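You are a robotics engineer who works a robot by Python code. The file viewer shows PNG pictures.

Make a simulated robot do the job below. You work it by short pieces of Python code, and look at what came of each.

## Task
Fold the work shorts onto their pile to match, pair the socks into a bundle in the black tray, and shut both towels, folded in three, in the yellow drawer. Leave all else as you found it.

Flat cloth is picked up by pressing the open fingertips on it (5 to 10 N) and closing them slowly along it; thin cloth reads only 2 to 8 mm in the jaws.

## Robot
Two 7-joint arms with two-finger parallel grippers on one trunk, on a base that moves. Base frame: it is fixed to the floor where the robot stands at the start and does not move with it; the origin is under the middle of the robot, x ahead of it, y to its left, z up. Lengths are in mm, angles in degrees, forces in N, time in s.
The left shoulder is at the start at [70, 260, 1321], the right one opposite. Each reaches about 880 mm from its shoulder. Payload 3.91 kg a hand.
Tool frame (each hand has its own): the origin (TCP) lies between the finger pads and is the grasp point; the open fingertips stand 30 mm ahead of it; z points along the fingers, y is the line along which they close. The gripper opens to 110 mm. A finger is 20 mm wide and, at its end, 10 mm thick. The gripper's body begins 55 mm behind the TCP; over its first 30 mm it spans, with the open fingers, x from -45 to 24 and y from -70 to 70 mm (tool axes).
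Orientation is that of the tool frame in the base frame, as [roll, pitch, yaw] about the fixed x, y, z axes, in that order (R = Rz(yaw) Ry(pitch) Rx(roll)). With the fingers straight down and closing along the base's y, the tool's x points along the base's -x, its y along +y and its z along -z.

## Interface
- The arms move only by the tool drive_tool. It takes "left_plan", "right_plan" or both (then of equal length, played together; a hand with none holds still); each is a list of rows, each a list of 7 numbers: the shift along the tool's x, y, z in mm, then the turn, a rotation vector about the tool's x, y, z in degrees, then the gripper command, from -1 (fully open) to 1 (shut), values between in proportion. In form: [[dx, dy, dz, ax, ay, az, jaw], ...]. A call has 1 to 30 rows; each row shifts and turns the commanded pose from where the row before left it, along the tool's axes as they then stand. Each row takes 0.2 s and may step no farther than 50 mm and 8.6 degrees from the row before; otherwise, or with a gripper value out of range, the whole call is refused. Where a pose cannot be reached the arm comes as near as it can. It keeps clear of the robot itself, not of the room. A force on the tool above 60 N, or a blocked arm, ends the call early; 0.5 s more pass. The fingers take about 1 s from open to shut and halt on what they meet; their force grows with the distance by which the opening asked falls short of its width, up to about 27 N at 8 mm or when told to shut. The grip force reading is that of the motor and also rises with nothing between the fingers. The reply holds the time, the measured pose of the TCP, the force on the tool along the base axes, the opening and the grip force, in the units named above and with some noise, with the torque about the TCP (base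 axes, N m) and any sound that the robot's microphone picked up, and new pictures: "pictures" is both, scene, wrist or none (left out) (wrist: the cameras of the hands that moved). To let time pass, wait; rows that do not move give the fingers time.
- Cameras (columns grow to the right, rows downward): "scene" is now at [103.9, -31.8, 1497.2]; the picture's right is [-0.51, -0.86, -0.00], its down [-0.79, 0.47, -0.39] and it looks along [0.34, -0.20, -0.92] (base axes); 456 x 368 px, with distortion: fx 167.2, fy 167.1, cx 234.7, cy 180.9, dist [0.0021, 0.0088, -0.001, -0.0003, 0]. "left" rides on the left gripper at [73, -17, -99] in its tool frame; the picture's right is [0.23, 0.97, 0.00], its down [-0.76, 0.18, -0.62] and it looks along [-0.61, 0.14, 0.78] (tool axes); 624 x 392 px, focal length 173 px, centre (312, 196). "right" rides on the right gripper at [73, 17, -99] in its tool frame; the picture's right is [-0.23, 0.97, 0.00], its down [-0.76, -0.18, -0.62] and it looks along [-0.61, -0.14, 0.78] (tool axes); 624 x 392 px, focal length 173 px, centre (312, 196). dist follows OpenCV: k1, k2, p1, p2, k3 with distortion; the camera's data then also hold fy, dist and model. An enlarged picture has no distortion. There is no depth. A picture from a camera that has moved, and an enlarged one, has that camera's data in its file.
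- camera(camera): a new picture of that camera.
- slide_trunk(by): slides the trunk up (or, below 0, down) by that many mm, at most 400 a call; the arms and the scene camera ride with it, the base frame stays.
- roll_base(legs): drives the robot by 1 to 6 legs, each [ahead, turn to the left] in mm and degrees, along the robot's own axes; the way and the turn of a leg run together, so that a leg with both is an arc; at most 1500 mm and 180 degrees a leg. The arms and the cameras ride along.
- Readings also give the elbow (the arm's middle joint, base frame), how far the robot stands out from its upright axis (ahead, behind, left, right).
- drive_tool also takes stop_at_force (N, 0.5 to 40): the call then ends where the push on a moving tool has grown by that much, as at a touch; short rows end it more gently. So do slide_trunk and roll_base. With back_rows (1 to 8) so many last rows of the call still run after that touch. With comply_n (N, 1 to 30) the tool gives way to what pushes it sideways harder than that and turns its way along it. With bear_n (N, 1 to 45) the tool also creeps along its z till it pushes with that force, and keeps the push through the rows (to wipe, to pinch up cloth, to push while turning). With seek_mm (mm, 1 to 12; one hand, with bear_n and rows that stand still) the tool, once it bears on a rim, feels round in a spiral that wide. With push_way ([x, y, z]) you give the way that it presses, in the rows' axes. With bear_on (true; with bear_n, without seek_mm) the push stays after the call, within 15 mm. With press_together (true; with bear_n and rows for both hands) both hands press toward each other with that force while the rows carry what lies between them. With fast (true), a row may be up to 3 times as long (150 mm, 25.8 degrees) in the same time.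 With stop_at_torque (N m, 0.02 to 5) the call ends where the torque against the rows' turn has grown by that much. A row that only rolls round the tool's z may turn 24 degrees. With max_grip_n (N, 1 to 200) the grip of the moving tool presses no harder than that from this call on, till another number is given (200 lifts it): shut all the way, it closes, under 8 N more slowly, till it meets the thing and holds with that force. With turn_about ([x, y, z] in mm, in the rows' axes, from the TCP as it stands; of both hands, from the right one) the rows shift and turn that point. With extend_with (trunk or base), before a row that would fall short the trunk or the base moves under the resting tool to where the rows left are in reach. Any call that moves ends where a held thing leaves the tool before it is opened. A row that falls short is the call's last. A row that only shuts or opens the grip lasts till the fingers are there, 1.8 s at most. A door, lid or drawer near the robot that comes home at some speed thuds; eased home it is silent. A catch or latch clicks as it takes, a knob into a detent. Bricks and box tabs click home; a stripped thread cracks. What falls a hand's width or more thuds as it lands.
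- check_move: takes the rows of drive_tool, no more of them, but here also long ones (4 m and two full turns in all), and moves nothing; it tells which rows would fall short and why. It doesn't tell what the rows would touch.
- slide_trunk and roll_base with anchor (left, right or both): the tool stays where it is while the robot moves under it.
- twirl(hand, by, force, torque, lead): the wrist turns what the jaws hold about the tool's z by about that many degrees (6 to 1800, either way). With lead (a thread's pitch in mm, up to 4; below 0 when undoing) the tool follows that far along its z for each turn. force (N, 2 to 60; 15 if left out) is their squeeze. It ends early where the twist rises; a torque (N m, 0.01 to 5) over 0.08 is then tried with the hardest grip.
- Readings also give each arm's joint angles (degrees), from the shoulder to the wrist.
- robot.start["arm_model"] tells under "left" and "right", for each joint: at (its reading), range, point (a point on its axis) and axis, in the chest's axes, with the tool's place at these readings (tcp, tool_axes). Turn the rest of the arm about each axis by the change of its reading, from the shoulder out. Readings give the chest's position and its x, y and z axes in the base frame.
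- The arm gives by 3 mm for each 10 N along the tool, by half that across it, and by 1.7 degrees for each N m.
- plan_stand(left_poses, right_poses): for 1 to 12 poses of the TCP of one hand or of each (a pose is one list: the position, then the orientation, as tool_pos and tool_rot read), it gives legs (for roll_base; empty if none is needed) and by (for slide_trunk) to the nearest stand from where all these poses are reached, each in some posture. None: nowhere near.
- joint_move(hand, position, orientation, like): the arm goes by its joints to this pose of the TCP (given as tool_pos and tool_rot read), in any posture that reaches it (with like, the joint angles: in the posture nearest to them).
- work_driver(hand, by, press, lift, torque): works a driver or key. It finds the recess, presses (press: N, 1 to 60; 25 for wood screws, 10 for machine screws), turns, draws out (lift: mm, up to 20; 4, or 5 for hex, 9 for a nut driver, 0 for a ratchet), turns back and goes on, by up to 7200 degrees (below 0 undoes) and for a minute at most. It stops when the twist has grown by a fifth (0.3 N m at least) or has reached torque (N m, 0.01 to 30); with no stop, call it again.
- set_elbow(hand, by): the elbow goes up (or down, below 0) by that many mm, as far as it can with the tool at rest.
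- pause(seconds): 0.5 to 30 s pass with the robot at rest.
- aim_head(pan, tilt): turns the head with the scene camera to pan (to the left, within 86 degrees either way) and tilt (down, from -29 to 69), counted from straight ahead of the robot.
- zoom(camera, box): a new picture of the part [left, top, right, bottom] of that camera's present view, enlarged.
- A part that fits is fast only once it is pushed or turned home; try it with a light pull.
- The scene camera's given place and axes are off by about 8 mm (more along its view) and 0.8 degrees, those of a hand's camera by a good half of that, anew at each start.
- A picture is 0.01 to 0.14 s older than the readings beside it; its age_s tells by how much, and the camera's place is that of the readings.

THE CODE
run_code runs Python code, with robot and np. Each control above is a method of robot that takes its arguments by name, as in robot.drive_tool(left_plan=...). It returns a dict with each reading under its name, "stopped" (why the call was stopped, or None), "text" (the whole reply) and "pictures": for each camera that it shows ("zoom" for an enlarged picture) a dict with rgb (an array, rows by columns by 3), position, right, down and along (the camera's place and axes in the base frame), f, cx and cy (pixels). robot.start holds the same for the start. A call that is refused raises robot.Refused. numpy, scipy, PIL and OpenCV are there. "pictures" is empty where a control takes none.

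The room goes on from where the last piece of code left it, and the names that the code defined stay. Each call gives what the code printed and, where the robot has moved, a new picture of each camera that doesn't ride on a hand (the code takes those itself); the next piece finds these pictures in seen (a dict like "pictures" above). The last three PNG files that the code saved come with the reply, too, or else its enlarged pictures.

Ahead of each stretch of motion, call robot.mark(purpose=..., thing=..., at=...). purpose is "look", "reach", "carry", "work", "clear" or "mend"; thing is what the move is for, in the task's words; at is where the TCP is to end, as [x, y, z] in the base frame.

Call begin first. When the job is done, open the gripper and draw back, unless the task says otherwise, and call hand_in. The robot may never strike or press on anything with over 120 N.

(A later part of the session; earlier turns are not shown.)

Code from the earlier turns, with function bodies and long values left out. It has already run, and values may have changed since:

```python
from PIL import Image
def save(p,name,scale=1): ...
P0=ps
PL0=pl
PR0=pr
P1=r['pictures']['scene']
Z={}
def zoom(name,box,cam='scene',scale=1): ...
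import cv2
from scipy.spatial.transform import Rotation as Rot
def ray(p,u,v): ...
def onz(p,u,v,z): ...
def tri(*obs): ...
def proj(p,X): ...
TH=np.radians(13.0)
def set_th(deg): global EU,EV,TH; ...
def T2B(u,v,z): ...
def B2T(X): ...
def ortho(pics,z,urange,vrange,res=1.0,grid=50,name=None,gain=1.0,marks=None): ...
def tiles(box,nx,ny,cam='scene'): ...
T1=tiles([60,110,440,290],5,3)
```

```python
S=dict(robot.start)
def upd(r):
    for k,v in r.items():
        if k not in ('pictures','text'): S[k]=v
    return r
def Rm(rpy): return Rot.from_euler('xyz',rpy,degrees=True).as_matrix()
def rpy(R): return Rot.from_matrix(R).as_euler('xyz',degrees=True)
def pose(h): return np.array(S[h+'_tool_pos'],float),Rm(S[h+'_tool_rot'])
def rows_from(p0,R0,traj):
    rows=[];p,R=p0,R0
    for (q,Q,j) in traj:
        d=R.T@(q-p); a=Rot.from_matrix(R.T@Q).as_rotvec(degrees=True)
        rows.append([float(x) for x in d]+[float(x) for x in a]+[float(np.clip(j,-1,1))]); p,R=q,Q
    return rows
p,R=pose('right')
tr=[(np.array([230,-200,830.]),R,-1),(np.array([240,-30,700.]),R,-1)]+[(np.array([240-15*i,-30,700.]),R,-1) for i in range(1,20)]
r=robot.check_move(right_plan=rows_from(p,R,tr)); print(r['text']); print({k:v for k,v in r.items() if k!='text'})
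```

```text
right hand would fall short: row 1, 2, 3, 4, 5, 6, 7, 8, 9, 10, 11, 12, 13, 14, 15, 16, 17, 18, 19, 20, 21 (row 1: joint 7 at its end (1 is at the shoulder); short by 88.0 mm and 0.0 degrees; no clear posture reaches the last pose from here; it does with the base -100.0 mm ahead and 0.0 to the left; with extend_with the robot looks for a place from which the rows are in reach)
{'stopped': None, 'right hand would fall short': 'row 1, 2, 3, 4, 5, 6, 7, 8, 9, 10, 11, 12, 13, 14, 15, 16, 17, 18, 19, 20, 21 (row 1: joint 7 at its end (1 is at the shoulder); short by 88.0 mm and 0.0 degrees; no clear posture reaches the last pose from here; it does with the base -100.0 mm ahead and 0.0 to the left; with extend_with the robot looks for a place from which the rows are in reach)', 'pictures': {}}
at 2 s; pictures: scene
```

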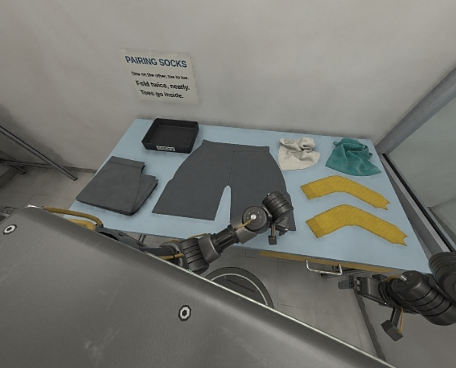

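```python
AM=robot.start['arm_model']
def rodr(a,t):
    K=np.array([[0,-a[2],a[1]],[a[2],0,-a[0]],[-a[1],a[0],0]]); return np.eye(3)+np.sin(t)*K+(1-np.cos(t))*K@K
ARM={}
for h in ('left','right'):
    m=AM[h]; ax=np.array(m['axis'],float); ax/=np.linalg.norm(ax,axis=1)[:,None]
    ta=np.array(m['tool_axes'],float); U_,_,V_=np.linalg.svd(ta); ta=U_@V_
    ARM[h]=dict(at=np.array(m['at']),rng=np.array(m['range']),pt=np.array(m['point'],float),ax=ax,tcp=np.array(m['tcp'],float),R=ta.T)
def fk(h,q):
    A=ARM[h]; R=np.eye(3); t=np.zeros(3); pts=[];axs=[]
    for i in range(7):
        pts.append(R@A['pt'][i]+t); axs.append(R@A['ax'][i])
        Ri=rodr(A['ax'][i],np.radians(q[i]-A['at'][i])); ti=A['pt'][i]-Ri@A['pt'][i]
        t=R@ti+t; R=R@Ri
    return R@A['tcp']+t,R@A['R'],np.array(pts),np.array(axs)
def ik(h,p,R,q0,it=60,center=0.0):
    A=ARM[h]; q=np.array(q0,float); lo,hi=A['rng'][:,0]+2,A['rng'][:,1]-2; mid=(lo+hi)/2
    for k in range(it):
        P,Q,pts,axs=fk(h,q)
        e=np.r_[(p-P)/300,Rot.from_matrix(R@Q.T).as_rotvec()]
        if np.linalg.norm(e)<2e-3 and (center==0 or k>12): break
        J=np.vstack([np.cross(axs,P-pts).T/300,axs.T])
        w=np.ones(7)
        for _ in range(2):
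            Jw=J*w; Jp=Jw.T@np.linalg.inv(Jw@Jw.T+2e-3*np.eye(6)); dq=Jp@e
            if center:
                g=-center*((q-mid)/((hi-lo)/2))**5
                dq=dq+(np.eye(7)-Jp@Jw)@(g*w)
            bad=((q<=lo+1e-6)&(dq<0))|((q>=hi-1e-6)&(dq>0))
            if not bad.any(): break
            w[bad]=0
        n=np.abs(dq).max()
        if n>0.35: dq*=0.35/n
        q=np.clip(q+np.degrees(dq),lo,hi)
    P,Q,pts,axs=fk(h,q)
    return q,np.linalg.norm(p-P),np.degrees(np.linalg.norm(Rot.from_matrix(R@Q.T).as_rotvec())),pts
print(fk('left',np.zeros(7))[2].round(),fk('left',np.zeros(7))[3].round(2),fk('left',np.zeros(7))[0],fk('left',np.zeros(7))[1].round(2))
print(fk('right',np.zeros(7))[2].round(),fk('right',np.zeros(7))[3].round(2),fk('right',np.zeros(7))[0],fk('right',np.zeros(7))[1].round(2))
p,R=pose('left')
tr=[(np.array([386-15*i,-19+min(i,5)*10,846.]),R,-1) for i in range(1,25)]
r=robot.check_move(left_plan=rows_from(p,R,tr)); print(r['text'])
```

```text
[[  70.  188.    0.]
 [  70.  260.   -0.]
 [  70.  260. -113.]
 [ 101.  260. -378.]
 [  70.  260. -610.]
 [  70.  260. -688.]
 [  70.  260. -743.]] [[ 0. -1.  0.]
 [ 1. -0.  0.]
 [ 0.  0.  1.]
 [-0. -1.  0.]
 [ 1.  0. -0.]
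 [ 0. -1.  0.]
 [ 0.  0.  1.]] [  69.84013145  260.34622241 -877.86358264] [[-1. -0. -0.]
 [-0.  1. -0.]
 [ 0. -0. -1.]]
[[  70. -188.    0.]
 [  70. -260.    0.]
 [  70. -260. -113.]
 [ 101. -260. -378.]
 [  70. -260. -610.]
 [  70. -260. -688.]
 [  70. -260. -743.]] [[ 0. -1.  0.]
 [-1. -0. -0.]
 [ 0. -0. -1.]
 [-0. -1.  0.]
 [-1.  0. -0.]
 [ 0. -1.  0.]
 [ 0. -0. -1.]] [  70.08676634 -260.13256504 -877.74815004] [[-1.  0.  0.]
 [ 0.  1. -0.]
 [-0. -0. -1.]]
left hand would fall short: row 24 (row 24: the arm would meet the robot's body; short by 12.0 mm and 0.0 degrees; no clear posture reaches the last pose from here; it does with the base -100.0 mm ahead and 0.0 to the left; it does with the tool turned by [-11.0, 11.0, 0.0] degrees about the base axes; with extend_with the robot looks for a place from which the rows are in reach)
at 2 s; pictures: scene
```

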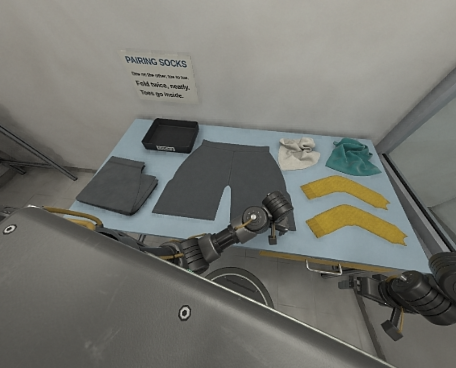

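```python
for z in (1350,1380,1400,1420):
    print(z,onz(P0,1215/3,323/3,z).round(),onz(P0,0,975/3,z).round(),onz(P1,85/3,618/3,z).round(),onz(P1,1150/3,1104/3,z).round())
print(tri((P0,57/3,1068/3),(P1,553/3,938/3)))
p,R=pose('left')
for x in (80,140,200,250):
    tr=[(np.array([300,60,846.]),R,-1),(np.array([x,60,846.]),R,-1)]+[(np.array([x,60,846.+10*i]),R,-1) for i in range(1,28)]
    r=robot.check_move(left_plan=rows_from(p,R,tr)); print(x,r['text'][:260])
```

```text
1350 [ 137. -279. 1350.] [ 146.  126. 1350.] [ 126.  258. 1350.] [ 124.  -76. 1350.]
1380 [ 130. -228. 1380.] [ 138.   94. 1380.] [ 126.  215. 1380.] [ 124.  -57. 1380.]
1400 [ 126. -195. 1400.] [ 132.   72. 1400.] [ 125.  186. 1400.] [ 124.  -45. 1400.]
1420 [ 121. -161. 1420.] [ 126.   51. 1420.] [ 125.  158. 1420.] [ 124.  -32. 1420.]
(array([ 112.6,   44.6, 1421.7]), [0.8, 0.8])
80 left hand would fall short: row 5, 6, 7, 8, 9, 10, 11, 12, 13, 14, 15, 16, 17, 18, 19, 20, 21, 22, 23, 24, 25, 26, 27, 28, 29 (row 5: joint 6 at its end (1 is at the shoulder); short by 10.0 mm and 0.0 degrees; no clear posture reaches the last pose from here;
140 left hand would fall short: row 5, 6, 7, 8, 9, 10, 11, 12, 13, 14, 15, 16, 17, 18, 19, 20, 21, 22, 23, 24, 25, 26, 27, 28, 29 (row 5: joint 6 at its end (1 is at the shoulder); short by 12.0 mm and 0.0 degrees; no clear posture reaches the last pose from here;
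200 left hand would fall short: row 4, 5, 6, 7, 8, 9, 10, 11, 12, 13, 14, 15, 16, 17, 18, 19, 20, 21, 22, 23, 24, 25, 26, 27, 28, 29 (row 4: joint 6 at its end (1 is at the shoulder); short by 6.0 mm and 0.0 degrees; the last pose is in reach with the trunk moved 
250 left hand would fall short: row 4, 5, 6, 7, 8, 9, 10, 11, 12, 13, 14, 15, 16, 17, 18, 19, 20, 21, 22, 23, 24, 25, 26, 27, 28, 29 (row 4: joint 6 at its end (1 is at the shoulder); short by 10.0 mm and 0.0 degrees; the last pose is in reach with the trunk moved
at 2 s; pictures: scene
```

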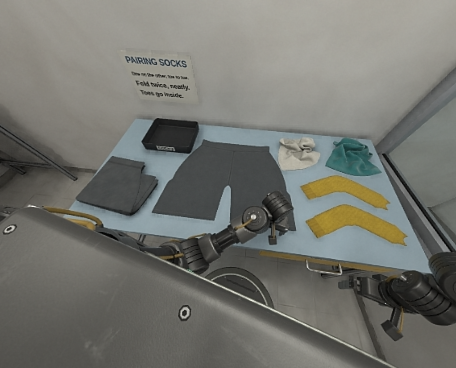

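```python
def Rx(t):
    c,s=np.cos(t),np.sin(t);o=np.ones_like(t);z=0*t; return np.stack([np.stack([o,z,z],-1),np.stack([z,c,-s],-1),np.stack([z,s,c],-1)],-2)
def Ry(t):
    c,s=np.cos(t),np.sin(t);o=np.ones_like(t);z=0*t; return np.stack([np.stack([c,z,s],-1),np.stack([z,o,z],-1),np.stack([-s,z,c],-1)],-2)
def Rz(t):
    c,s=np.cos(t),np.sin(t);o=np.ones_like(t);z=0*t; return np.stack([np.stack([c,-s,z],-1),np.stack([s,c,z],-1),np.stack([z,z,o],-1)],-2)
rng=np.random.default_rng(0); N=1500000
q=np.stack([rng.uniform(-30,150,N),rng.uniform(-21,110,N),rng.uniform(-145,145,N),rng.uniform(8,142,N)],1); t=np.radians(q)
R3=Ry(-t[:,0])@Rx(t[:,1])@Rz(t[:,2]); EL=np.array([70,260,0])+R3@np.array([31,0,-378.]); R4=R3@Ry(-t[:,3]); W5=EL+R4@np.array([-31,0,-232.])
def wsmap(a):
    l=np.einsum('nji,j->ni',R4,a)   # tool axis in forearm frame = Rx(q5)Ry(-q6)[0,0,-1]
    q6=np.arcsin(np.clip(l[:,0],-1,1)); q5=np.arctan2(l[:,1],-l[:,2])
    fl=np.abs(q5)>np.pi/2
    q5=np.where(fl,q5-np.sign(q5)*np.pi,q5); q6=np.where(fl,np.sign(q6)*np.pi-q6,q6)
    ok=(np.abs(q5)<np.radians(82))&(np.abs(q6)<np.radians(113))
    W6=W5+np.einsum('nij,nj->ni',R4,Rx(q5)@np.array([0,0,-78.]))
    return (W6+190*a)[ok],np.c_[q,np.degrees(q5),np.degrees(q6)][ok],EL[ok]
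Pw,Qw,Ew=wsmap(np.array([0,0,-1.]))
ims=[]
for z in (-600,-500,-400,-300,-200,-100):
    m=np.abs(Pw[:,2]-z)<12
    im=np.zeros((200,300,3),np.uint8)
    ix=((900-Pw[m,0])/5).astype(int); iy=((1000-Pw[m,1])/5).astype(int); k=(ix>=0)&(ix<200)&(iy>=0)&(iy<300)
    neg=Qw[m,5]<0
    im[ix[k&neg],iy[k&neg],1]=255; im[ix[k&~neg],iy[k&~neg],0]=255
    im=cv2.dilate(im,np.ones((2,2),np.uint8))
    im=cv2.resize(im,(600,400),interpolation=cv2.INTER_NEAREST)
    for x in range(0,900,200): cv2.line(im,(0,int((900-x)/2.5)),(600,int((900-x)/2.5)),(90,90,255),1); cv2.putText(im,str(x),(0,int((900-x)/2.5)),0,.4,(255,255,255))
    for y in range(-400,1000,200): cv2.line(im,(int((1000-y)/2.5),0),(int((1000-y)/2.5),400),(90,90,255),1); cv2.putText(im,str(y),(int((1000-y)/2.5),12),0,.4,(255,255,255))
    cv2.putText(im,'z '+str(z),(500,390),0,.6,(255,255,255)); ims.append(im)
Image.fromarray(np.vstack([np.hstack(ims[:3]),np.hstack(ims[3:])])).save('ws.png')
```

```text
at 2 s; pictures: ws.png
```

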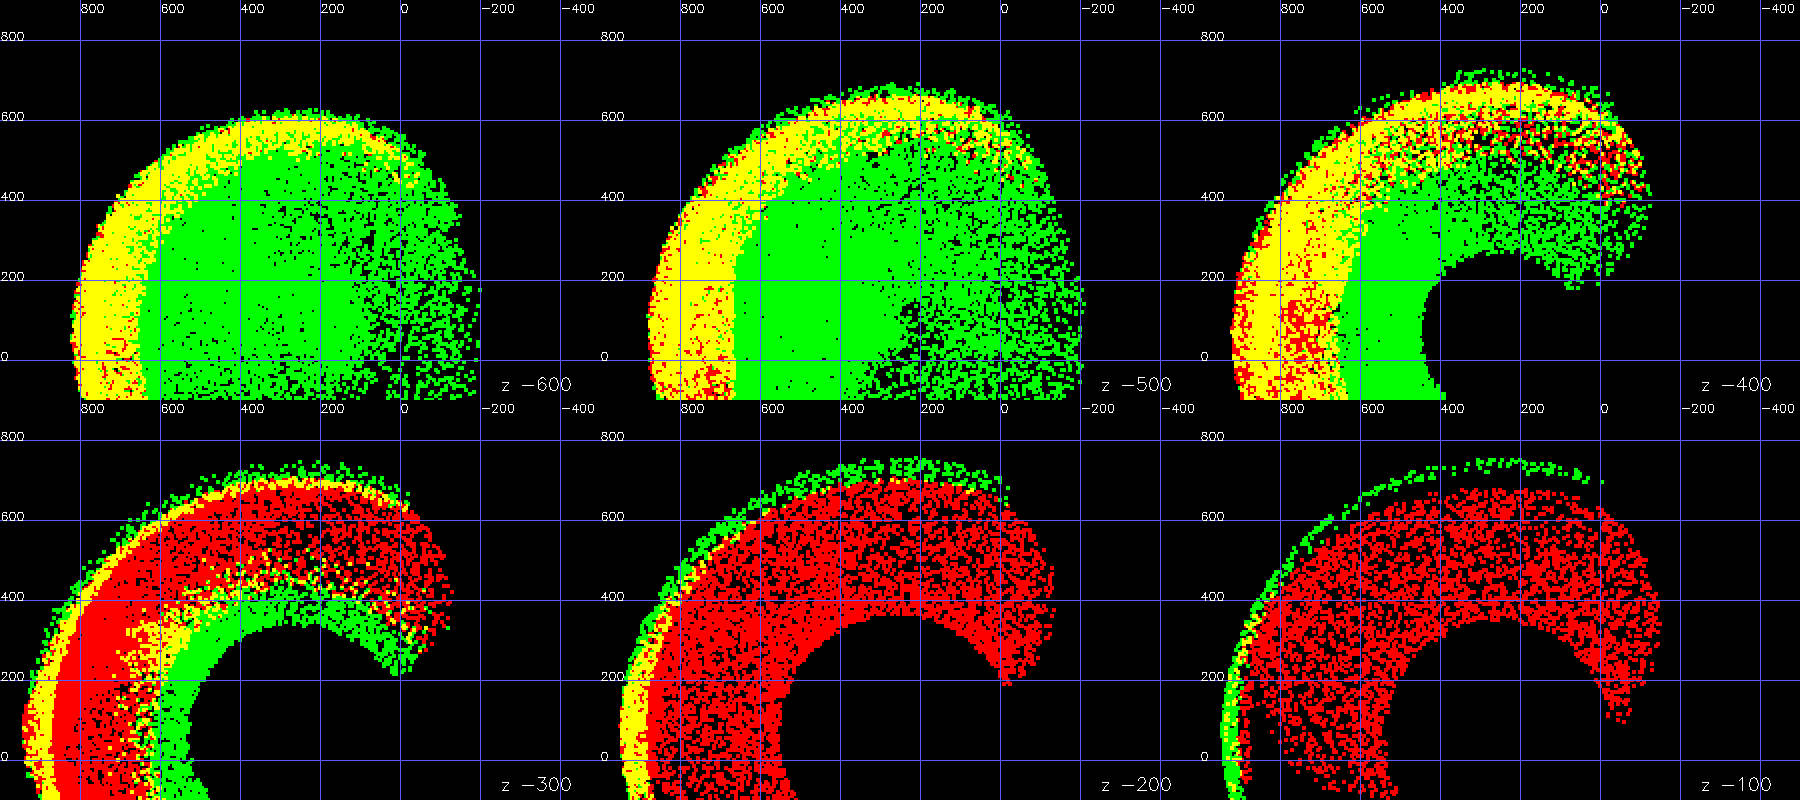

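```python
from scipy.optimize import least_squares
CAL={'scene':np.zeros(6),'left':np.zeros(6),'right':np.zeros(6)}
def corr(p,c):
    R=np.stack([p['right'],p['down'],p['along']],1).astype(float); U_,_,V_=np.linalg.svd(R); R=U_@V_
    q=dict(p); q['position']=np.array(p['position'])+R@c[:3]; R2=R@Rot.from_rotvec(c[3:],degrees=True).as_matrix()
    q['right'],q['down'],q['along']=R2.T; return q
o=ortho([P1]+T1,790,(250,1250),(-850,900),res=1.0,grid=0)
blue=(o[...,2].astype(int)-o[...,0]>16)&(o[...,2]>120)
def uvpix(u,v): return int(1250-u),int(900-v)
edges={'near':[],'far':[],'left':[],'right':[]}
for v in list(range(-680,-40,40))+[240,330,380,420,460]:
    c=blue[:,900-v]; i=np.where(c[900:990])[0]
    if len(i): edges['near'].append((1250-(900+i.max()+1),v))
for v in list(range(-450,300,50))+[760,790]:
    c=blue[:,900-v]; i=np.where(c[50:260])[0]
    if len(i): edges['far'].append((1250-(50+i.min()),v))
for u in [380,395]+list(range(740,1080,40)):
    c=blue[1250-u]; i=np.where(c[40:140])[0]
    if len(i): edges['left'].append((u,900-(40+i.min())))
for u in range(400,1080,40):
    c=blue[1250-u]; i=np.where(c[1600:1665])[0]
    if len(i): edges['right'].append((u,900-(1600+i.max()+1)))
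print(edges)
ortho([P1]+T1,790,(250,1250),(-850,900),res=1.2,name='o.png',marks=sum(edges.values(),[]))
ortho([PR0,Z['rz']],790,(100,700),(-850,200),res=1.0,name='o2.png');
```

```text
{'near': [(np.int64(299), -680), (np.int64(298), -640), (np.int64(298), -600), (np.int64(299), -560), (np.int64(299), -520), (np.int64(299), -480), (np.int64(300), -440), (np.int64(300), -400), (np.int64(300), -360), (np.int64(301), -320), (np.int64(301), -280), (np.int64(301), -240), (np.int64(302), -200), (np.int64(302), -160), (np.int64(302), -120), (np.int64(303), -80), (np.int64(305), 240), (np.int64(306), 330), (np.int64(306), 380), (np.int64(307), 420), (np.int64(307), 460)], 'far': [(np.int64(1056), -450), (np.int64(1056), -400), (np.int64(1057), -350), (np.int64(1058), -300), (np.int64(1060), -250), (np.int64(1060), -200), (np.int64(1061), -150), (np.int64(1062), -100), (np.int64(1063), -50), (np.int64(1064), 0), (np.int64(1065), 50), (np.int64(1066), 100), (np.int64(1067), 150), (np.int64(1068), 200), (np.int64(1068), 250), (np.int64(1079), 760), (np.int64(1079), 790)], 'left': [(380, np.int64(807)), (395, np.int64(808)), (740, np.int64(815)), (780, np.int64(816)), (820, np.int64(817)), (860, np.int64(818)), (900, np.int64(819)), (940, np.int64(820)), (980, np.int64(821)), (1020, np.int64(822)), (1060, np.int64(822))], 'right': [(400, np.int64(-736)), (440, np.int64(-737)), (480, np.int64(-738)), (520, np.int64(-739)), (560, np.int64(-741)), (600, np.int64(-742)), (640, np.int64(-743)), (680, np.int64(-744)), (720, np.int64(-746)), (760, np.int64(-747)), (800, np.int64(-749)), (840, np.int64(-749)), (880, np.int64(-750)), (920, np.int64(-752)), (960, np.int64(-753)), (1000, np.int64(-754)), (1040, np.int64(-755))]}
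at 2 s; pictures: o.png, o2.png
```

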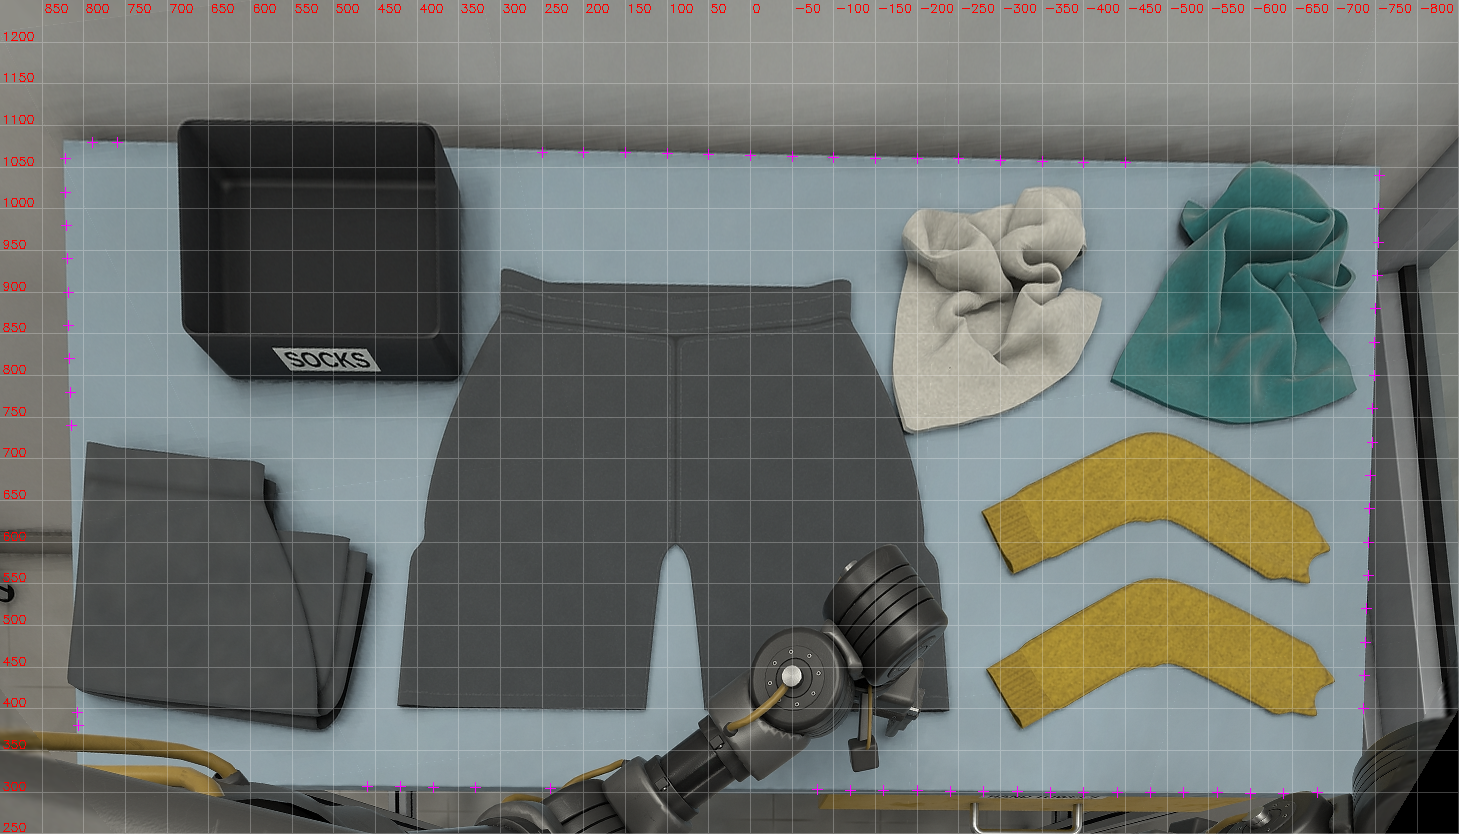

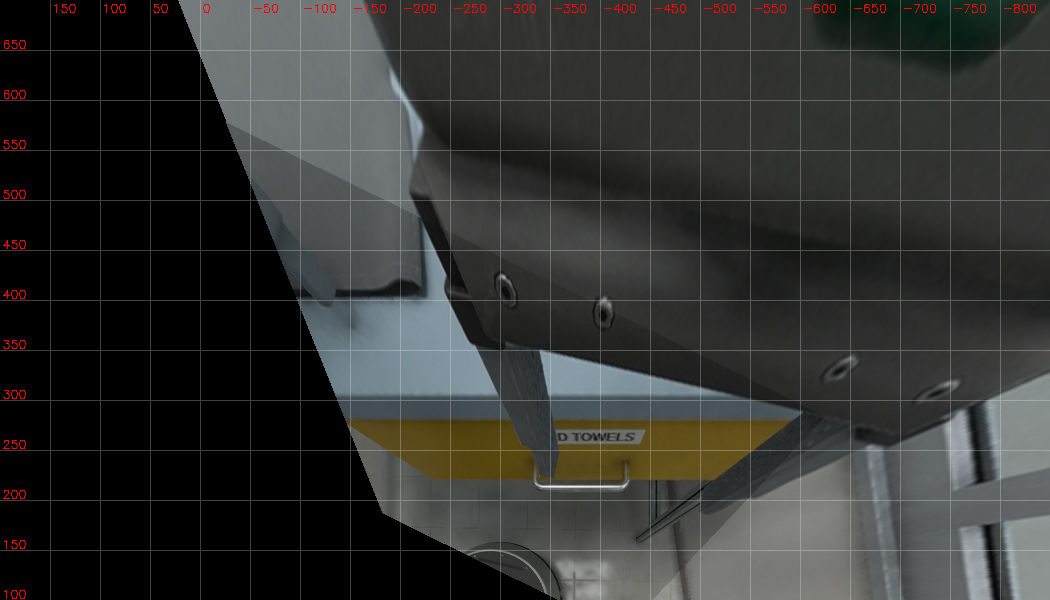

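```python
def pix_of(p,u,v,z): return proj(p,T2B(u,v,z))[0][0]
OBS_line=[('scene',P1,pix_of(P1,u,v,790),k) for k in edges for (u,v) in edges[k]]
OBS_line+=[('left',PL0,np.array([x/2,y/2]),'near') for x,y in [(20,77),(300,78),(600,79),(900,80),(1230,81)]]
OBS_line+=[('right',PR0,pix_of(PR0,304,v,790),'near') for v in (-170,-250,-400,-550)]
OBS_pt=[[('left',PL0,(1089/2,337/2)),('scene',Z['shorts'],(398/2,563/2)),('scene',P0,(458/3,668/3))],
        [('left',PL0,(340/2,338/2)),('scene',Z['shorts'],(836/2,618/2)),('scene',P0,(657/3,511/3)),('right',Z['rz'],(775/1.8,630/1.8))],
        [('left',PL0,(115/2,298/2)),('scene',Z['socks'],(198/2,540/2)),('scene',P0,(709/3,482/3))],
        [('scene',Z['shorts'],(62/2,519/2)),('scene',P0,(249/3,839/3))],
        [('scene',Z['socks'],(709/2,288/2)),('scene',P0,(770/3,290/3))]]
def resid(x):
    c={'scene':x[:6],'left':x[6:12],'right':x[12:18]}; z=x[18]; th=np.radians(x[19]); L=dict(zip(['near','far','left','right'],x[20:24]))
    eu=np.array([np.cos(th),np.sin(th),0]);ev=np.array([-np.sin(th),np.cos(th),0]); r=[]
    for cam,p,px,k in OBS_line:
        X=onz(corr(p,c[cam]),px[0],px[1],z); r.append(((X@eu if k in('near','far') else X@ev)-L[k])/1.5)
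    for ob in OBS_pt:
        Xs=np.array([onz(corr(p,c[cam]),px[0],px[1],z+3) for cam,p,px in ob]); r+=list(((Xs-Xs.mean(0))[:,:2]/3).ravel())
    r+=list(x[:3]/np.array([5,5,8]))+list(x[3:6]/0.7)+list(x[6:9]/3)+list(x[9:12]/0.4)+list(x[12:15]/3)+list(x[15:18]/0.4)
    return np.array(r)
sol=least_squares(resid,np.r_[np.zeros(18),800,13,287,1030,800,-730]); x=sol.x
print(x.round(2),sol.cost, np.sqrt(np.diag(np.linalg.inv(sol.jac.T@sol.jac))).round(1))
CAL={'scene':x[:6],'left':x[6:12],'right':x[12:18]}; ZT=x[18]; set_th(x[19])
def C(p,cam='scene'): return corr(p,CAL[cam])
ortho([C(p) for p in [P1]+T1],ZT+3,(250,1080),(-780,850),res=1.05,name='o.png');
```

```text
[ 1.92000e+00 -3.98000e+00  9.65000e+00 -1.46000e+00  3.50000e-01
 -2.40000e-01  6.30000e-01  2.88000e+00 -8.00000e-01 -1.30000e-01
 -3.00000e-02  1.50000e-01  2.40000e-01 -1.51000e+00  1.00000e+00
  2.40000e-01 -7.00000e-02  5.00000e-02  8.02210e+02  1.26900e+01
  2.89810e+02  1.00506e+03  7.65940e+02 -7.25160e+02] 9.395420572508725 [2.1 2.6 4.2 0.1 0.2 0.2 2.4 2.  2.6 0.4 0.3 0.3 2.8 2.2 2.7 0.4 0.4 0.2
 3.  0.3 1.8 6.7 5.9 6.6]
at 2 s; pictures: o.png
```

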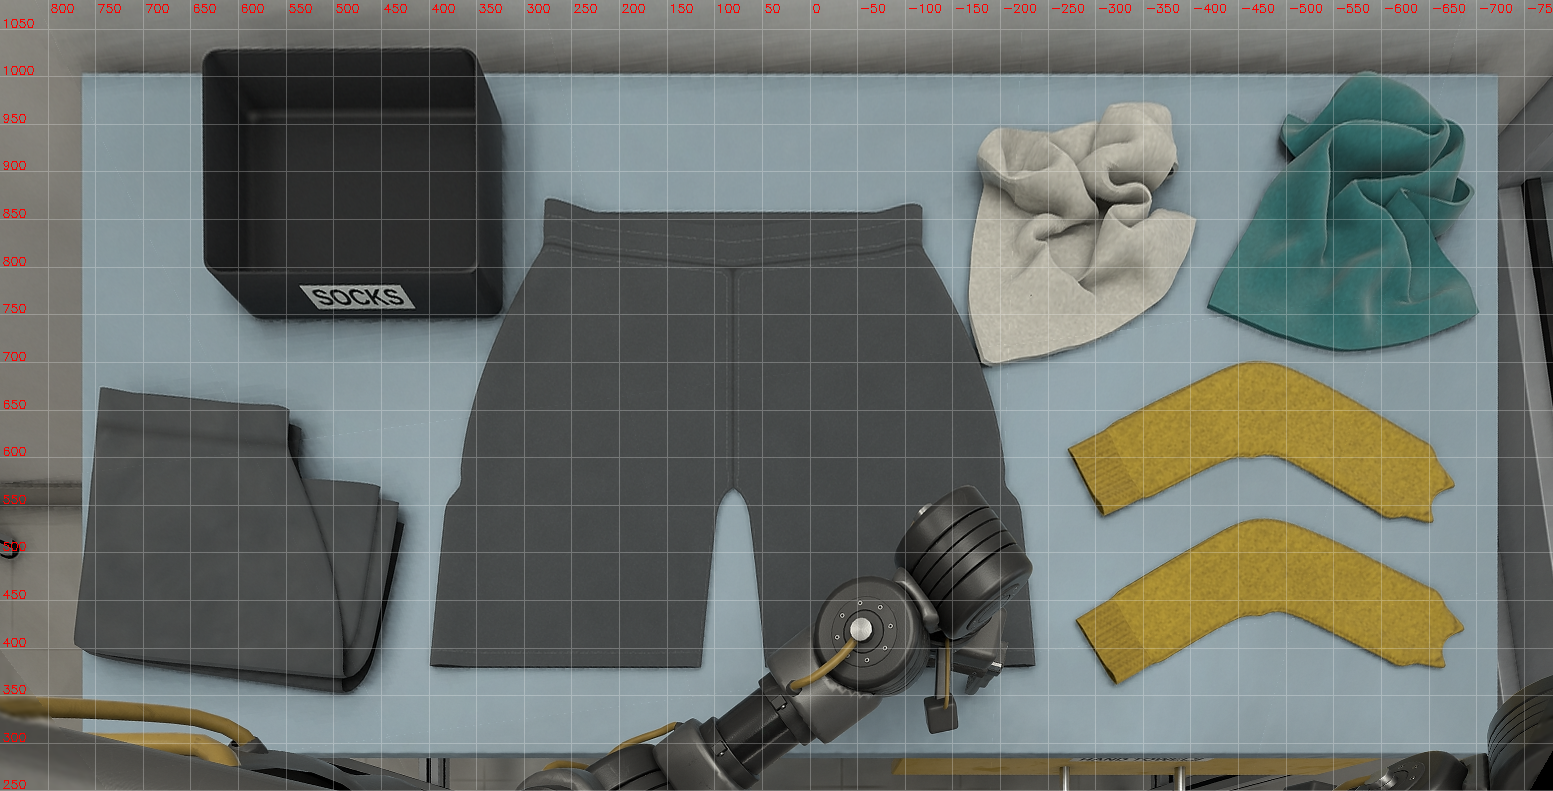

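```python
def RT(yaw=0,pitch=0,roll=0):
    # tool orientation in the table frame: fingers down, closing along v; pitch>0: fingers point toward +u (after yaw); roll>0: fingers point toward +v
    Rd=np.diag([-1.,1,-1]); 
    return Rot.from_euler('z',np.degrees(TH)+yaw,degrees=True).as_matrix()@Rot.from_euler('x',roll,degrees=True).as_matrix()@Rot.from_euler('y',-pitch,degrees=True).as_matrix()@Rd
def chest_of(uc,vc,psi,zc):
    return T2B(uc,vc,zc),Rot.from_euler('z',np.degrees(TH)+psi,degrees=True).as_matrix()
SEED={'left':np.array([35,10,-20,80,0,-100,20.]),'right':np.array([35,10,-20,80,0,-100,20.])}
def fkf(h,q):
    s=1 if h=='left' else -1; t=np.radians(q)
    R3=Ry(-t[0])@Rx(s*t[1])@Rz(s*t[2]); E=np.array([70,260*s,0])+R3@np.array([31,0,-378.]); R4=R3@Ry(-t[3]); W5=E+R4@np.array([-31,0,-232.])
    R5=R4@Rx(s*t[4]); W6=W5+R5@np.array([0,0,-78.]); R7=R5@Ry(-t[5])@Rz(s*t[6])
    return W6+R7@np.array([0,0,-190.]),R7@np.diag([-1.,1,-1]),E,W5,W6
print(fkf('left',AM['left']['at'])[:2],fkf('right',AM['right']['at'])[:2])
def iks(h,p,R,ch,q0=None,margin=4):
    c,Rc=ch; pl=Rc.T@(p-c); Rl=Rc.T@R; A=ARM[h]; lo,hi=A['rng'][:,0]+margin,A['rng'][:,1]-margin; lo=lo.copy(); lo[3]=18
    q0=np.clip(SEED[h] if q0 is None else q0,lo+.1,hi-.1)
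    def f(q):
        P,Q,E,W5,W6=fkf(h,q); return np.r_[(P-pl),Rot.from_matrix(Rl@Q.T).as_rotvec(degrees=True)*0.5,(q-q0)*0.004]
    s=least_squares(f,q0,bounds=(lo,hi),max_nfev=60,xtol=1e-4,ftol=1e-5); P,Q,E,W5,W6=fkf(h,s.x)
    return s.x,np.linalg.norm(P-pl),np.linalg.norm(Rot.from_matrix(Rl@Q.T).as_rotvec(degrees=True)),Rc@Q,(Rc@E+c,Rc@W5+c,Rc@W6+c)
import time; t0=time.time()
res=[]
for hw,hh in (('left','right'),('right','left')):
  for vc in (-100,0,100,200,300):
    for psi in ((-35,-25,-15,-5) if hw=='left' else (5,15,25,35)):
      for zc in (1250,1330):
        ch=chest_of(230,vc,psi,zc); e=[]
        for h,P in ((hw,(835,252,832)),(hh,(410,370,832)),(hw,(835,81,950)),(hh,(410,81,980)),(hw,(835,-85,845)),(hh,(410,-200,845))):
            q,ep,er,_,_=iks(h,T2B(*P),RT(),ch); e.append(er+ep)
        res.append((max(e[0]*2.5,e[1]*2.5,e[2]*.6,e[3]*.6,e[4],e[5]),hw,vc,psi,zc,np.round(e)))
res.sort(key=lambda r:r[0])
for r_ in res[:14]: print(r_)
print(time.time()-t0)
```

```text
(array([ 386.34144641,  -19.13855891, -474.02133367]), array([[-9.99999377e-01,  1.03116965e-03, -4.26284094e-04],
       [ 1.03078669e-03,  9.99999066e-01,  8.97616432e-04],
       [ 4.27209290e-04,  8.97176465e-04, -9.99999506e-01]])) (array([ 277.35466316, -362.34881474, -455.75973982]), array([[-9.99999524e-01,  3.13615298e-04, -9.23627074e-04],
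       [ 3.14289693e-04,  9.99999684e-01, -7.30104351e-04],
       [ 9.23397810e-04, -7.30394290e-04, -9.99999307e-01]]))
(np.float64(21.537480533872277), 'right', 0, 35, 1330, array([ 0.,  1., 14., 24.,  0., 22.]))
(np.float64(24.568034588756642), 'right', 0, 25, 1330, array([ 4.,  0.,  9., 41.,  0., 18.]))
(np.float64(31.05511324124551), 'left', 300, -35, 1330, array([ 0.,  0.,  2., 52., 22.,  1.]))
(np.float64(32.39670460499168), 'left', 200, -25, 1330, array([ 0.,  9.,  6., 54., 10.,  1.]))
(np.float64(32.58789013745981), 'left', 200, -35, 1330, array([ 0., 13., 12., 35.,  0.,  1.]))
(np.float64(36.260661371790064), 'right', -100, 35, 1330, array([15.,  0.,  7., 48.,  0.,  0.]))
(np.float64(42.50039422940193), 'left', 200, -15, 1330, array([ 0.,  4.,  0., 71., 33.,  0.]))
(np.float64(45.92948775189983), 'right', 100, 5, 1330, array([18.,  0.,  0., 29.,  0., 38.]))
(np.float64(46.770071502381064), 'right', 100, 15, 1330, array([ 0.,  0.,  9., 25.,  0., 47.]))
(np.float64(49.30549909118793), 'left', 300, -25, 1330, array([ 0.,  0.,  0., 72., 49.,  1.]))
(np.float64(52.361612981957734), 'right', 100, 25, 1330, array([ 0.,  0., 14., 25.,  0., 52.]))
(np.float64(52.873823315559235), 'right', 0, 35, 1250, array([ 0., 13., 29., 88., 14., 28.]))
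(np.float64(53.61916113707118), 'right', 100, 35, 1330, array([ 0.,  0., 17., 25.,  0., 54.]))
(np.float64(54.922002136225345), 'right', 100, 25, 1250, array([ 0.,  8., 29., 58., 12., 55.]))
20.027397632598877
at 2 s; pictures: none, as the robot has not moved
```

```python
import re
p,R=pose('left')
def probe(h,pts):
    p,R0=pose(h); r=robot.check_move(**{h+'_plan':rows_from(p,R0,[(np.array(a,float),Q,-1) for a,Q in pts])}); return r['text']
for x in (0,-40,-80,-140):
    pts=[((386,200,760),R),((200,330,720),R),((x,330,720),R)]+[((x,330-12*i,720),R) for i in range(1,27)]
    t=probe('left',pts); m=re.search(r'\(row (\d+): ([^;]*); short by ([\d.]+)',t)
    print(x,(pts[int(m.group(1))-1][0],m.group(2),m.group(3)) if m else t)
for y in (0,60):
    pts=[((386,y,720),R),((200,y,720),R)]+[((200-12*i,y,720),R) for i in range(1,27)]
    t=probe('left',pts); m=re.search(r'\(row (\d+): ([^;]*); short by ([\d.]+)',t)
    print(y,(pts[int(m.group(1))-1][0],m.group(2),m.group(3)) if m else t)
```

```text
0 ((200, 330, 720), "the arm would meet the robot's body", '12.0')
-40 ((200, 330, 720), "the arm would meet the robot's body", '12.0')
-80 ((200, 330, 720), "the arm would meet the robot's body", '12.0')
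-140 ((200, 330, 720), "the arm would meet the robot's body", '12.0')
0 ((32, 0, 720), "the arm would meet the robot's body", '12.0')
60 ((32, 60, 720), "the arm would meet the robot's body", '12.0')
at 2 s; pictures: scene
```

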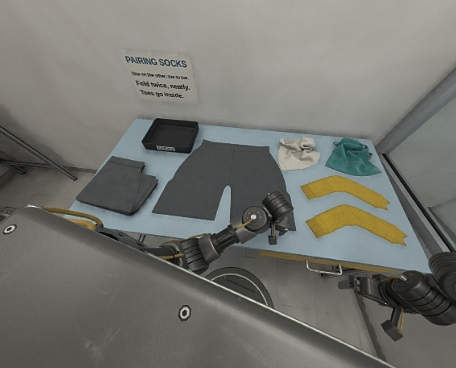

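```python
for z in (720,800):
  for y in (100,130,160,190,220):
    pts=[((300,0,z),R),((100,0,z),R),((70,y,z),R)]+[((70-12*i,y,z),R) for i in range(1,26)]
    t=probe('left',pts); m=re.search(r'\(row (\d+): ([^;]*); short by ([\d.]+)',t)
    print(z,y,(pts[int(m.group(1))-1][0],m.group(2),m.group(3)) if m else t)
```

```text
720 100 ((34, 100, 720), "the arm would meet the robot's body", '11.0')
720 130 ((34, 130, 720), "the arm would meet the robot's body", '6.0')
720 160 ((-38, 160, 720), "the arm would meet the robot's body", '6.0')
720 190 every row is in reach
720 220 every row is in reach
800 100 ((34, 100, 800), "the arm would meet the robot's body", '5.0')
800 130 ((22, 130, 800), "the arm would meet the robot's body", '11.0')
800 160 ((-38, 160, 800), "the arm would meet the robot's body", '6.0')
800 190 ((-194, 190, 800), 'joint 3, 7 at its end (1 is at the shoulder)', '13.0')
800 220 ((-122, 220, 800), 'joint 3, 7 at its end (1 is at the shoulder)', '11.0')
at 2 s; pictures: scene
```

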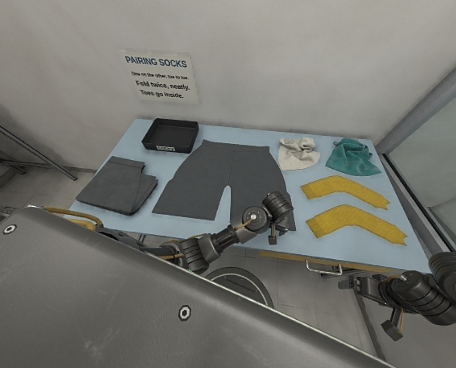

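```python
def ev(stand,lst):
    ch=chest_of(*stand); out=[]
    for h,P,o in lst:
        q,ep,er,Q,pts=iks(h,T2B(*P),RT(*o),ch); out.append((h[0],P,round(ep+er),q.round().astype(int).tolist(),B2T(pts[0]).round().astype(int).tolist()))
    return out
for st in [(225,300,-35,1400),(225,300,-40,1400),(225,280,-40,1400)]:
    print(st)
    for r_ in ev(st,[('left',(835,250,832),(0,0,0)),('right',(410,367,832),(0,0,0)),('right',(410,345,900),(0,0,0)),('left',(835,81,925),(0,0,0)),('right',(410,81,965),(0,0,0))]): print('  ',r_)
    for zc in (1300,1230):
      for r_ in ev(st[:3]+(zc,),[('left',(835,30,915),(0,0,0)),('right',(410,-20,950),(0,0,0)),('left',(835,-62,845),(0,0,0)),('left',(835,-120,845),(0,0,0)),('right',(410,-177,845),(0,0,15))]): print('  ',zc,r_)
```

```text
(225, 300, -35, 1400)
   ('l', (835, 250, 832), 0, [19, 2, 5, 71, 7, -90, 24], [563, 397, 1052])
   ('r', (410, 367, 832), 0, [1, -12, -85, 80, 4, -93, 46], [206, 132, 1038])
   ('r', (410, 345, 900), 0, [1, -11, -81, 95, -2, -106, 48], [200, 122, 1034])
   ('l', (835, 81, 925), 0, [37, -6, -10, 58, 11, -95, 35], [610, 294, 1117])
   ('r', (410, 81, 965), 10, [-7, 7, -42, 130, 0, -111, 7], [98, 43, 1022])
   1300 ('l', (835, 30, 915), 0, [45, -9, -13, 58, 13, -105, 38], [628, 256, 1059])
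   1300 ('r', (410, -20, 950), 43, [50, 31, -109, 140, 78, -111, -2], [244, -236, 1073])
   1300 ('l', (835, -62, 845), 11, [58, -15, -9, 18, 0, -67, 53], [636, 201, 1132])
   1300 ('l', (835, -120, 845), 30, [56, -17, -12, 18, 0, -49, 56], [620, 195, 1123])
   1300 ('r', (410, -177, 845), 17, [4, -9, 17, 114, 0, -111, -50], [207, 55, 928])
   1230 ('l', (835, 30, 915), 8, [44, -9, -9, 74, 0, -111, 48], [625, 260, 983])
   1230 ('r', (410, -20, 950), 104, [0, 4, -25, 140, 4, -111, -12], [150, 19, 852])
   1230 ('l', (835, -62, 845), 3, [64, -16, -8, 18, 0, -81, 53], [646, 188, 1101])
   1230 ('l', (835, -120, 845), 19, [63, -19, -9, 18, 0, -65, 56], [631, 179, 1097])
   1230 ('r', (410, -177, 845), 30, [3, -10, 15, 128, 0, -111, -49], [202, 65, 858])
(225, 300, -40, 1400)
   ('l', (835, 250, 832), 0, [15, 3, 10, 77, 8, -92, 22], [559, 392, 1043])
   ('r', (410, 367, 832), 0, [1, -14, -87, 79, 3, -92, 44], [194, 143, 1040])
   ('r', (410, 345, 900), 0, [1, -12, -83, 94, -3, -106, 46], [187, 134, 1037])
   ('l', (835, 81, 925), 0, [33, -2, -7, 66, 13, -99, 34], [611, 294, 1098])
   ('r', (410, 81, 965), 10, [-5, 5, -45, 127, 0, -111, 5], [97, 55, 1021])
   1300 ('l', (835, 30, 915), 0, [41, -4, -11, 67, 15, -109, 37], [634, 256, 1037])
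   1300 ('r', (410, -20, 950), 30, [54, 26, -113, 140, 80, -111, -2], [233, -232, 1085])
   1300 ('l', (835, -62, 845), 3, [59, -11, -7, 18, 1, -74, 52], [651, 182, 1133])
   1300 ('l', (835, -120, 845), 20, [57, -13, -8, 18, 0, -58, 56], [636, 174, 1129])
   1300 ('r', (410, -177, 845), 16, [7, -9, 11, 110, 0, -111, -49], [201, 48, 932])
   1230 ('l', (835, 30, 915), 14, [38, -5, -6, 85, 0, -111, 47], [621, 263, 953])
   1230 ('r', (410, -20, 950), 90, [6, 8, -35, 140, 10, -111, -11], [138, -11, 858])
   1230 ('l', (835, -62, 845), 0, [57, -12, -8, 34, 10, -92, 44], [643, 181, 1055])
   1230 ('l', (835, -120, 845), 11, [64, -14, -7, 18, 0, -73, 56], [646, 159, 1100])
   1230 ('r', (410, -177, 845), 29, [5, -9, 9, 124, 0, -111, -47], [196, 59, 860])
(225, 280, -40, 1400)
   ('l', (835, 250, 832), 0, [13, 3, 13, 79, 7, -92, 20], [554, 382, 1040])
   ('r', (410, 367, 832), 0, [0, -16, -89, 75, 4, -91, 45], [201, 137, 1046])
   ('r', (410, 345, 900), 0, [1, -14, -85, 91, -2, -105, 47], [195, 125, 1041])
   ('l', (835, 81, 925), 0, [30, -1, -6, 70, 13, -101, 32], [607, 289, 1089])
   ('r', (410, 81, 965), 10, [-4, 5, -48, 127, 0, -111, 9], [99, 34, 1021])
   1300 ('l', (835, 30, 915), 1, [39, -1, -15, 71, 24, -111, 30], [637, 253, 1027])
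   1300 ('r', (410, -20, 950), 32, [55, 23, -116, 140, 80, -111, 1], [250, -243, 1083])
   1300 ('l', (835, -62, 845), 0, [55, -11, -6, 26, 7, -81, 46], [644, 172, 1111])
   1300 ('l', (835, -120, 845), 14, [58, -13, -8, 18, 0, -64, 55], [641, 156, 1131])
   1300 ('r', (410, -177, 845), 16, [4, -10, 9, 112, 0, -111, -47], [194, 42, 930])
   1230 ('l', (835, 30, 915), 16, [35, -4, -5, 91, 0, -111, 46], [615, 259, 939])
   1230 ('r', (410, -20, 950), 92, [3, 4, -34, 140, 5, -111, -9], [141, 1, 854])
   1230 ('l', (835, -62, 845), 0, [52, -10, -10, 44, 12, -97, 42], [639, 178, 1027])
   1230 ('l', (835, -120, 845), 5, [65, -14, -6, 18, 0, -79, 55], [651, 142, 1101])
   1230 ('r', (410, -177, 845), 29, [3, -10, 7, 126, 0, -111, -46], [189, 53, 859])
at 2 s; pictures: none, as the robot has not moved
```

```python
for st in [(225,280,-40,1350),(230,280,-43,1340)]:
    print(st)
    for r_ in ev(st,[('left',(835,250,832),(0,0,0)),('right',(410,367,832),(0,0,0)),('right',(410,345,832),(0,0,0)),('right',(410,320,890),(0,12,-10)),('right',(410,220,940),(0,25,-10)),('left',(835,81,920),(0,5,0)),('right',(410,81,955),(0,30,-10)),
                     ('left',(835,30,910),(0,10,0)),('right',(410,-20,940),(0,30,-10)),('right',(410,-120,900),(0,15,0)),('left',(835,-62,845),(0,20,0)),('left',(835,-110,845),(0,25,-10)),('right',(410,-177,845),(0,5,5))]): print('  ',r_)
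```

```text
(225, 280, -40, 1350)
   ('l', (835, 250, 832), 0, [13, 5, 10, 87, 11, -102, 18], [558, 388, 991])
   ('r', (410, 367, 832), 0, [1, -16, -88, 84, 0, -101, 48], [202, 136, 996])
   ('r', (410, 345, 832), 0, [1, -14, -86, 88, -1, -102, 47], [194, 122, 990])
   ('r', (410, 320, 890), 3, [13, -12, -101, 101, 0, -111, 60], [241, 71, 995])
   ('r', (410, 220, 940), 4, [28, 0, -105, 125, -1, -111, 66], [258, -52, 1011])
   ('l', (835, 81, 920), 0, [30, 2, -12, 80, 15, -106, 36], [615, 303, 1037])
   ('r', (410, 81, 955), 0, [4, 15, -59, 137, -36, -104, 53], [98, -47, 980])
   ('l', (835, 30, 910), 0, [34, 0, -19, 71, 16, -98, 41], [620, 276, 1052])
   ('r', (410, -20, 940), 0, [-3, 23, -44, 136, -8, -89, 15], [33, -61, 992])
   ('r', (410, -120, 900), 0, [-4, -1, -13, 121, 22, -105, -48], [123, 39, 971])
   ('l', (835, -62, 845), 0, [46, -10, -28, 32, 14, -69, 54], [615, 191, 1113])
   ('l', (835, -110, 845), 0, [51, -11, -35, 22, 2, -54, 75], [618, 172, 1138])
   ('r', (410, -177, 845), 0, [4, -4, 0, 102, 11, -106, -51], [173, 17, 976])
(230, 280, -43, 1340)
   ('l', (835, 250, 832), 0, [11, 7, 9, 92, 22, -105, 12], [567, 393, 978])
   ('r', (410, 367, 832), 0, [0, -16, -89, 86, -1, -102, 48], [197, 142, 986])
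   ('r', (410, 345, 832), 0, [0, -14, -87, 89, -3, -103, 46], [189, 129, 981])
   ('r', (410, 320, 890), 4, [13, -12, -102, 104, 0, -111, 58], [234, 71, 985])
   ('r', (410, 220, 940), 5, [27, 0, -105, 126, -1, -111, 63], [248, -48, 1001])
   ('l', (835, 81, 920), 0, [28, 5, -10, 86, 15, -110, 36], [623, 304, 1020])
   ('r', (410, 81, 955), 0, [3, 13, -59, 138, -34, -104, 47], [92, -26, 967])
   ('l', (835, 30, 910), 0, [32, 3, -18, 77, 16, -102, 42], [629, 278, 1033])
   ('r', (410, -20, 940), 0, [-3, 19, -44, 136, -3, -91, 7], [34, -37, 976])
   ('r', (410, -120, 900), 0, [-2, -1, -15, 121, 21, -107, -47], [126, 37, 961])
   ('l', (835, -62, 845), 0, [41, -5, -28, 45, 18, -76, 51], [621, 203, 1077])
   ('l', (835, -110, 845), 0, [44, -6, -31, 40, 10, -64, 66], [621, 191, 1087])
   ('r', (410, -177, 845), 0, [6, -4, -2, 102, 10, -108, -50], [174, 17, 968])
at 2 s; pictures: none, as the robot has not moved
```

```python
def stand():
    x,y,h=S['robot x, y, heading']; t=B2T([x,y,0]); return round(t[0],1),round(t[1],1),round(h-np.degrees(TH),1),S['chest position'][2]
def brief(r=None):
    if r is not None and r.get('stopped'): print('STOPPED:',r['stopped'])
    if r is not None:
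        for k in r:
            if k not in KNOWN and k not in ('pictures','text','stopped'): print('  *',k,r[k])
    print('t',S['t'],'stand',stand())
    for h in ('left','right'):
        print(' ',h,'T',B2T(S[h+'_tool_pos']).round(1),'ypr',np.round(ypr(pose(h)[1]),1),'F',S[h+'_wrist_force'],'w',S[h+'_gripper_width'],'g',S[h+'_gripper_force'],'q',np.round(S[h+'_joint angles']).astype(int).tolist(),'elb',B2T(S[h+'_elbow']).round())
KNOWN=set(robot.start.keys())
def ypr(R):
    M=Rot.from_euler('z',-np.degrees(TH),degrees=True).as_matrix()@R@np.diag([-1.,1,-1])
    a=Rot.from_matrix(M).as_euler('ZXY',degrees=True); return np.array([a[0],-a[2],a[1]])
robot.mark(purpose="reach",thing="work shorts",at=T2B(410,367,880).tolist())
r=upd(robot.slide_trunk(by=55)); brief(r)
r=upd(robot.roll_base(legs=[[0,80.5],[268,0],[157,-109]])); brief(r)
print(r['text'])
```

```text
* the left upper arm leant on something, up to 12 N 
t 2.9 stand (np.float64(-3.0), np.float64(-0.2), np.float64(-12.5), 1375.5)
  left T [ 372.6 -103.3  900.2] ypr [-12.8  -0.1   0.1] F [0.1, -0.2, 0.2] w 110.1 g 0.0 q [11, -9, -42, 96, 2, -110, 40] elb [ 198.  143. 1015.]
  right T [ 191.7 -415.3  919.6] ypr [-12.7  -0.1   0. ] F [0.0, 0.1, 0.0] w 110.1 g 0.1 q [50, 63, -89, 130, -72, -35, 150] elb [  88. -619. 1249.]
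  * cut short leg 3
t 13.8 stand (np.float64(234.8), np.float64(278.3), np.float64(-42.0), 1375.8)
  left T [511.2   6.1 900.6] ypr [-41.8  -0.1   0.1] F [-0.1, 0.0, 0.0] w 110.1 g 0.0 q [17, -5, -56, 94, 33, -111, 24] elb [ 517.  300. 1022.]
  right T [ 201.2 -178.2  919.5] ypr [-41.8  -0.1   0. ] F [0.0, 0.1, 0.1] w 110.1 g 0.1 q [50, 63, -89, 129, -72, -35, 150] elb [  11. -305. 1249.]
t: 13.8
left_tool_pos: [497.4, 118.2, 900.6]
left_tool_rot: [179.9, -0.1, 150.9]
left_wrist_force: [-0.1, 0.0, 0.0]
left_torque: [0.0, -0.03, 0.0]
left_gripper_width: 110.1
left_gripper_force: 0.0
left_joint angles: [16.9, -4.6, -55.9, 94.5, 33.1, -111.2, 23.8]
left_elbow: [439.0, 406.0, 1022.0]
right_tool_pos: [235.4, -129.7, 919.5]
right_tool_rot: [180.0, -0.1, 150.9]
right_wrist_force: [0.0, 0.1, 0.1]
right_torque: [-0.02, -0.01, 0.01]
right_gripper_width: 110.1
right_gripper_force: 0.1
right_joint angles: [50.0, 63.4, -89.1, 129.4, -72.1, -35.4, 150.1]
right_elbow: [78.0, -295.0, 1249.0]
trunk travel left (down, up): [-886.0, 54.0]
robot x, y, heading: [167.9, 323.1, -29.3]
stands out: [440.0, 280.0, 320.0, 650.0]
chest position: [168.9, 322.3, 1375.8]
chest axes: [[0.8738, -0.4863, -0.0004], [0.4863, 0.8738, 0.0004], [0.0001, -0.0005, 1.0]]
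head pan, tilt: [20.0, 54.9]
cut short: leg 3
at 14 s; pictures: scene
```

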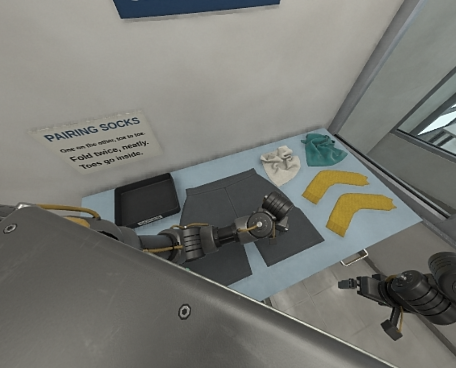

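```python
P2=seen['scene']; T2=tiles([70,120,430,320],4,3)
ortho([C(p) for p in [P2]+T2],ZT+3,(250,1080),(-780,850),res=1.05,name='o.png');
robot.mark(purpose="look",thing="sign on the wall",at=S['left_tool_pos'])
r=upd(robot.aim_head(pan=42,tilt=40)); P3=r['pictures']['scene']; save(P3,'s.png',3); brief(r)
```

```text
t 15.1 stand (np.float64(234.7), np.float64(278.4), np.float64(-42.0), 1375.8)
  left T [511.2   6.4 900.7] ypr [-41.8  -0.1   0.1] F [0.0, 0.0, 0.0] w 110.1 g 0.0 q [17, -5, -56, 94, 33, -111, 24] elb [ 517.  300. 1022.]
  right T [ 201.1 -177.9  919.6] ypr [-41.8  -0.1   0. ] F [0.0, 0.1, 0.2] w 110.1 g 0.1 q [50, 63, -89, 129, -72, -35, 150] elb [  11. -305. 1249.]
at 15 s; pictures: scene, o.png, s.png
```

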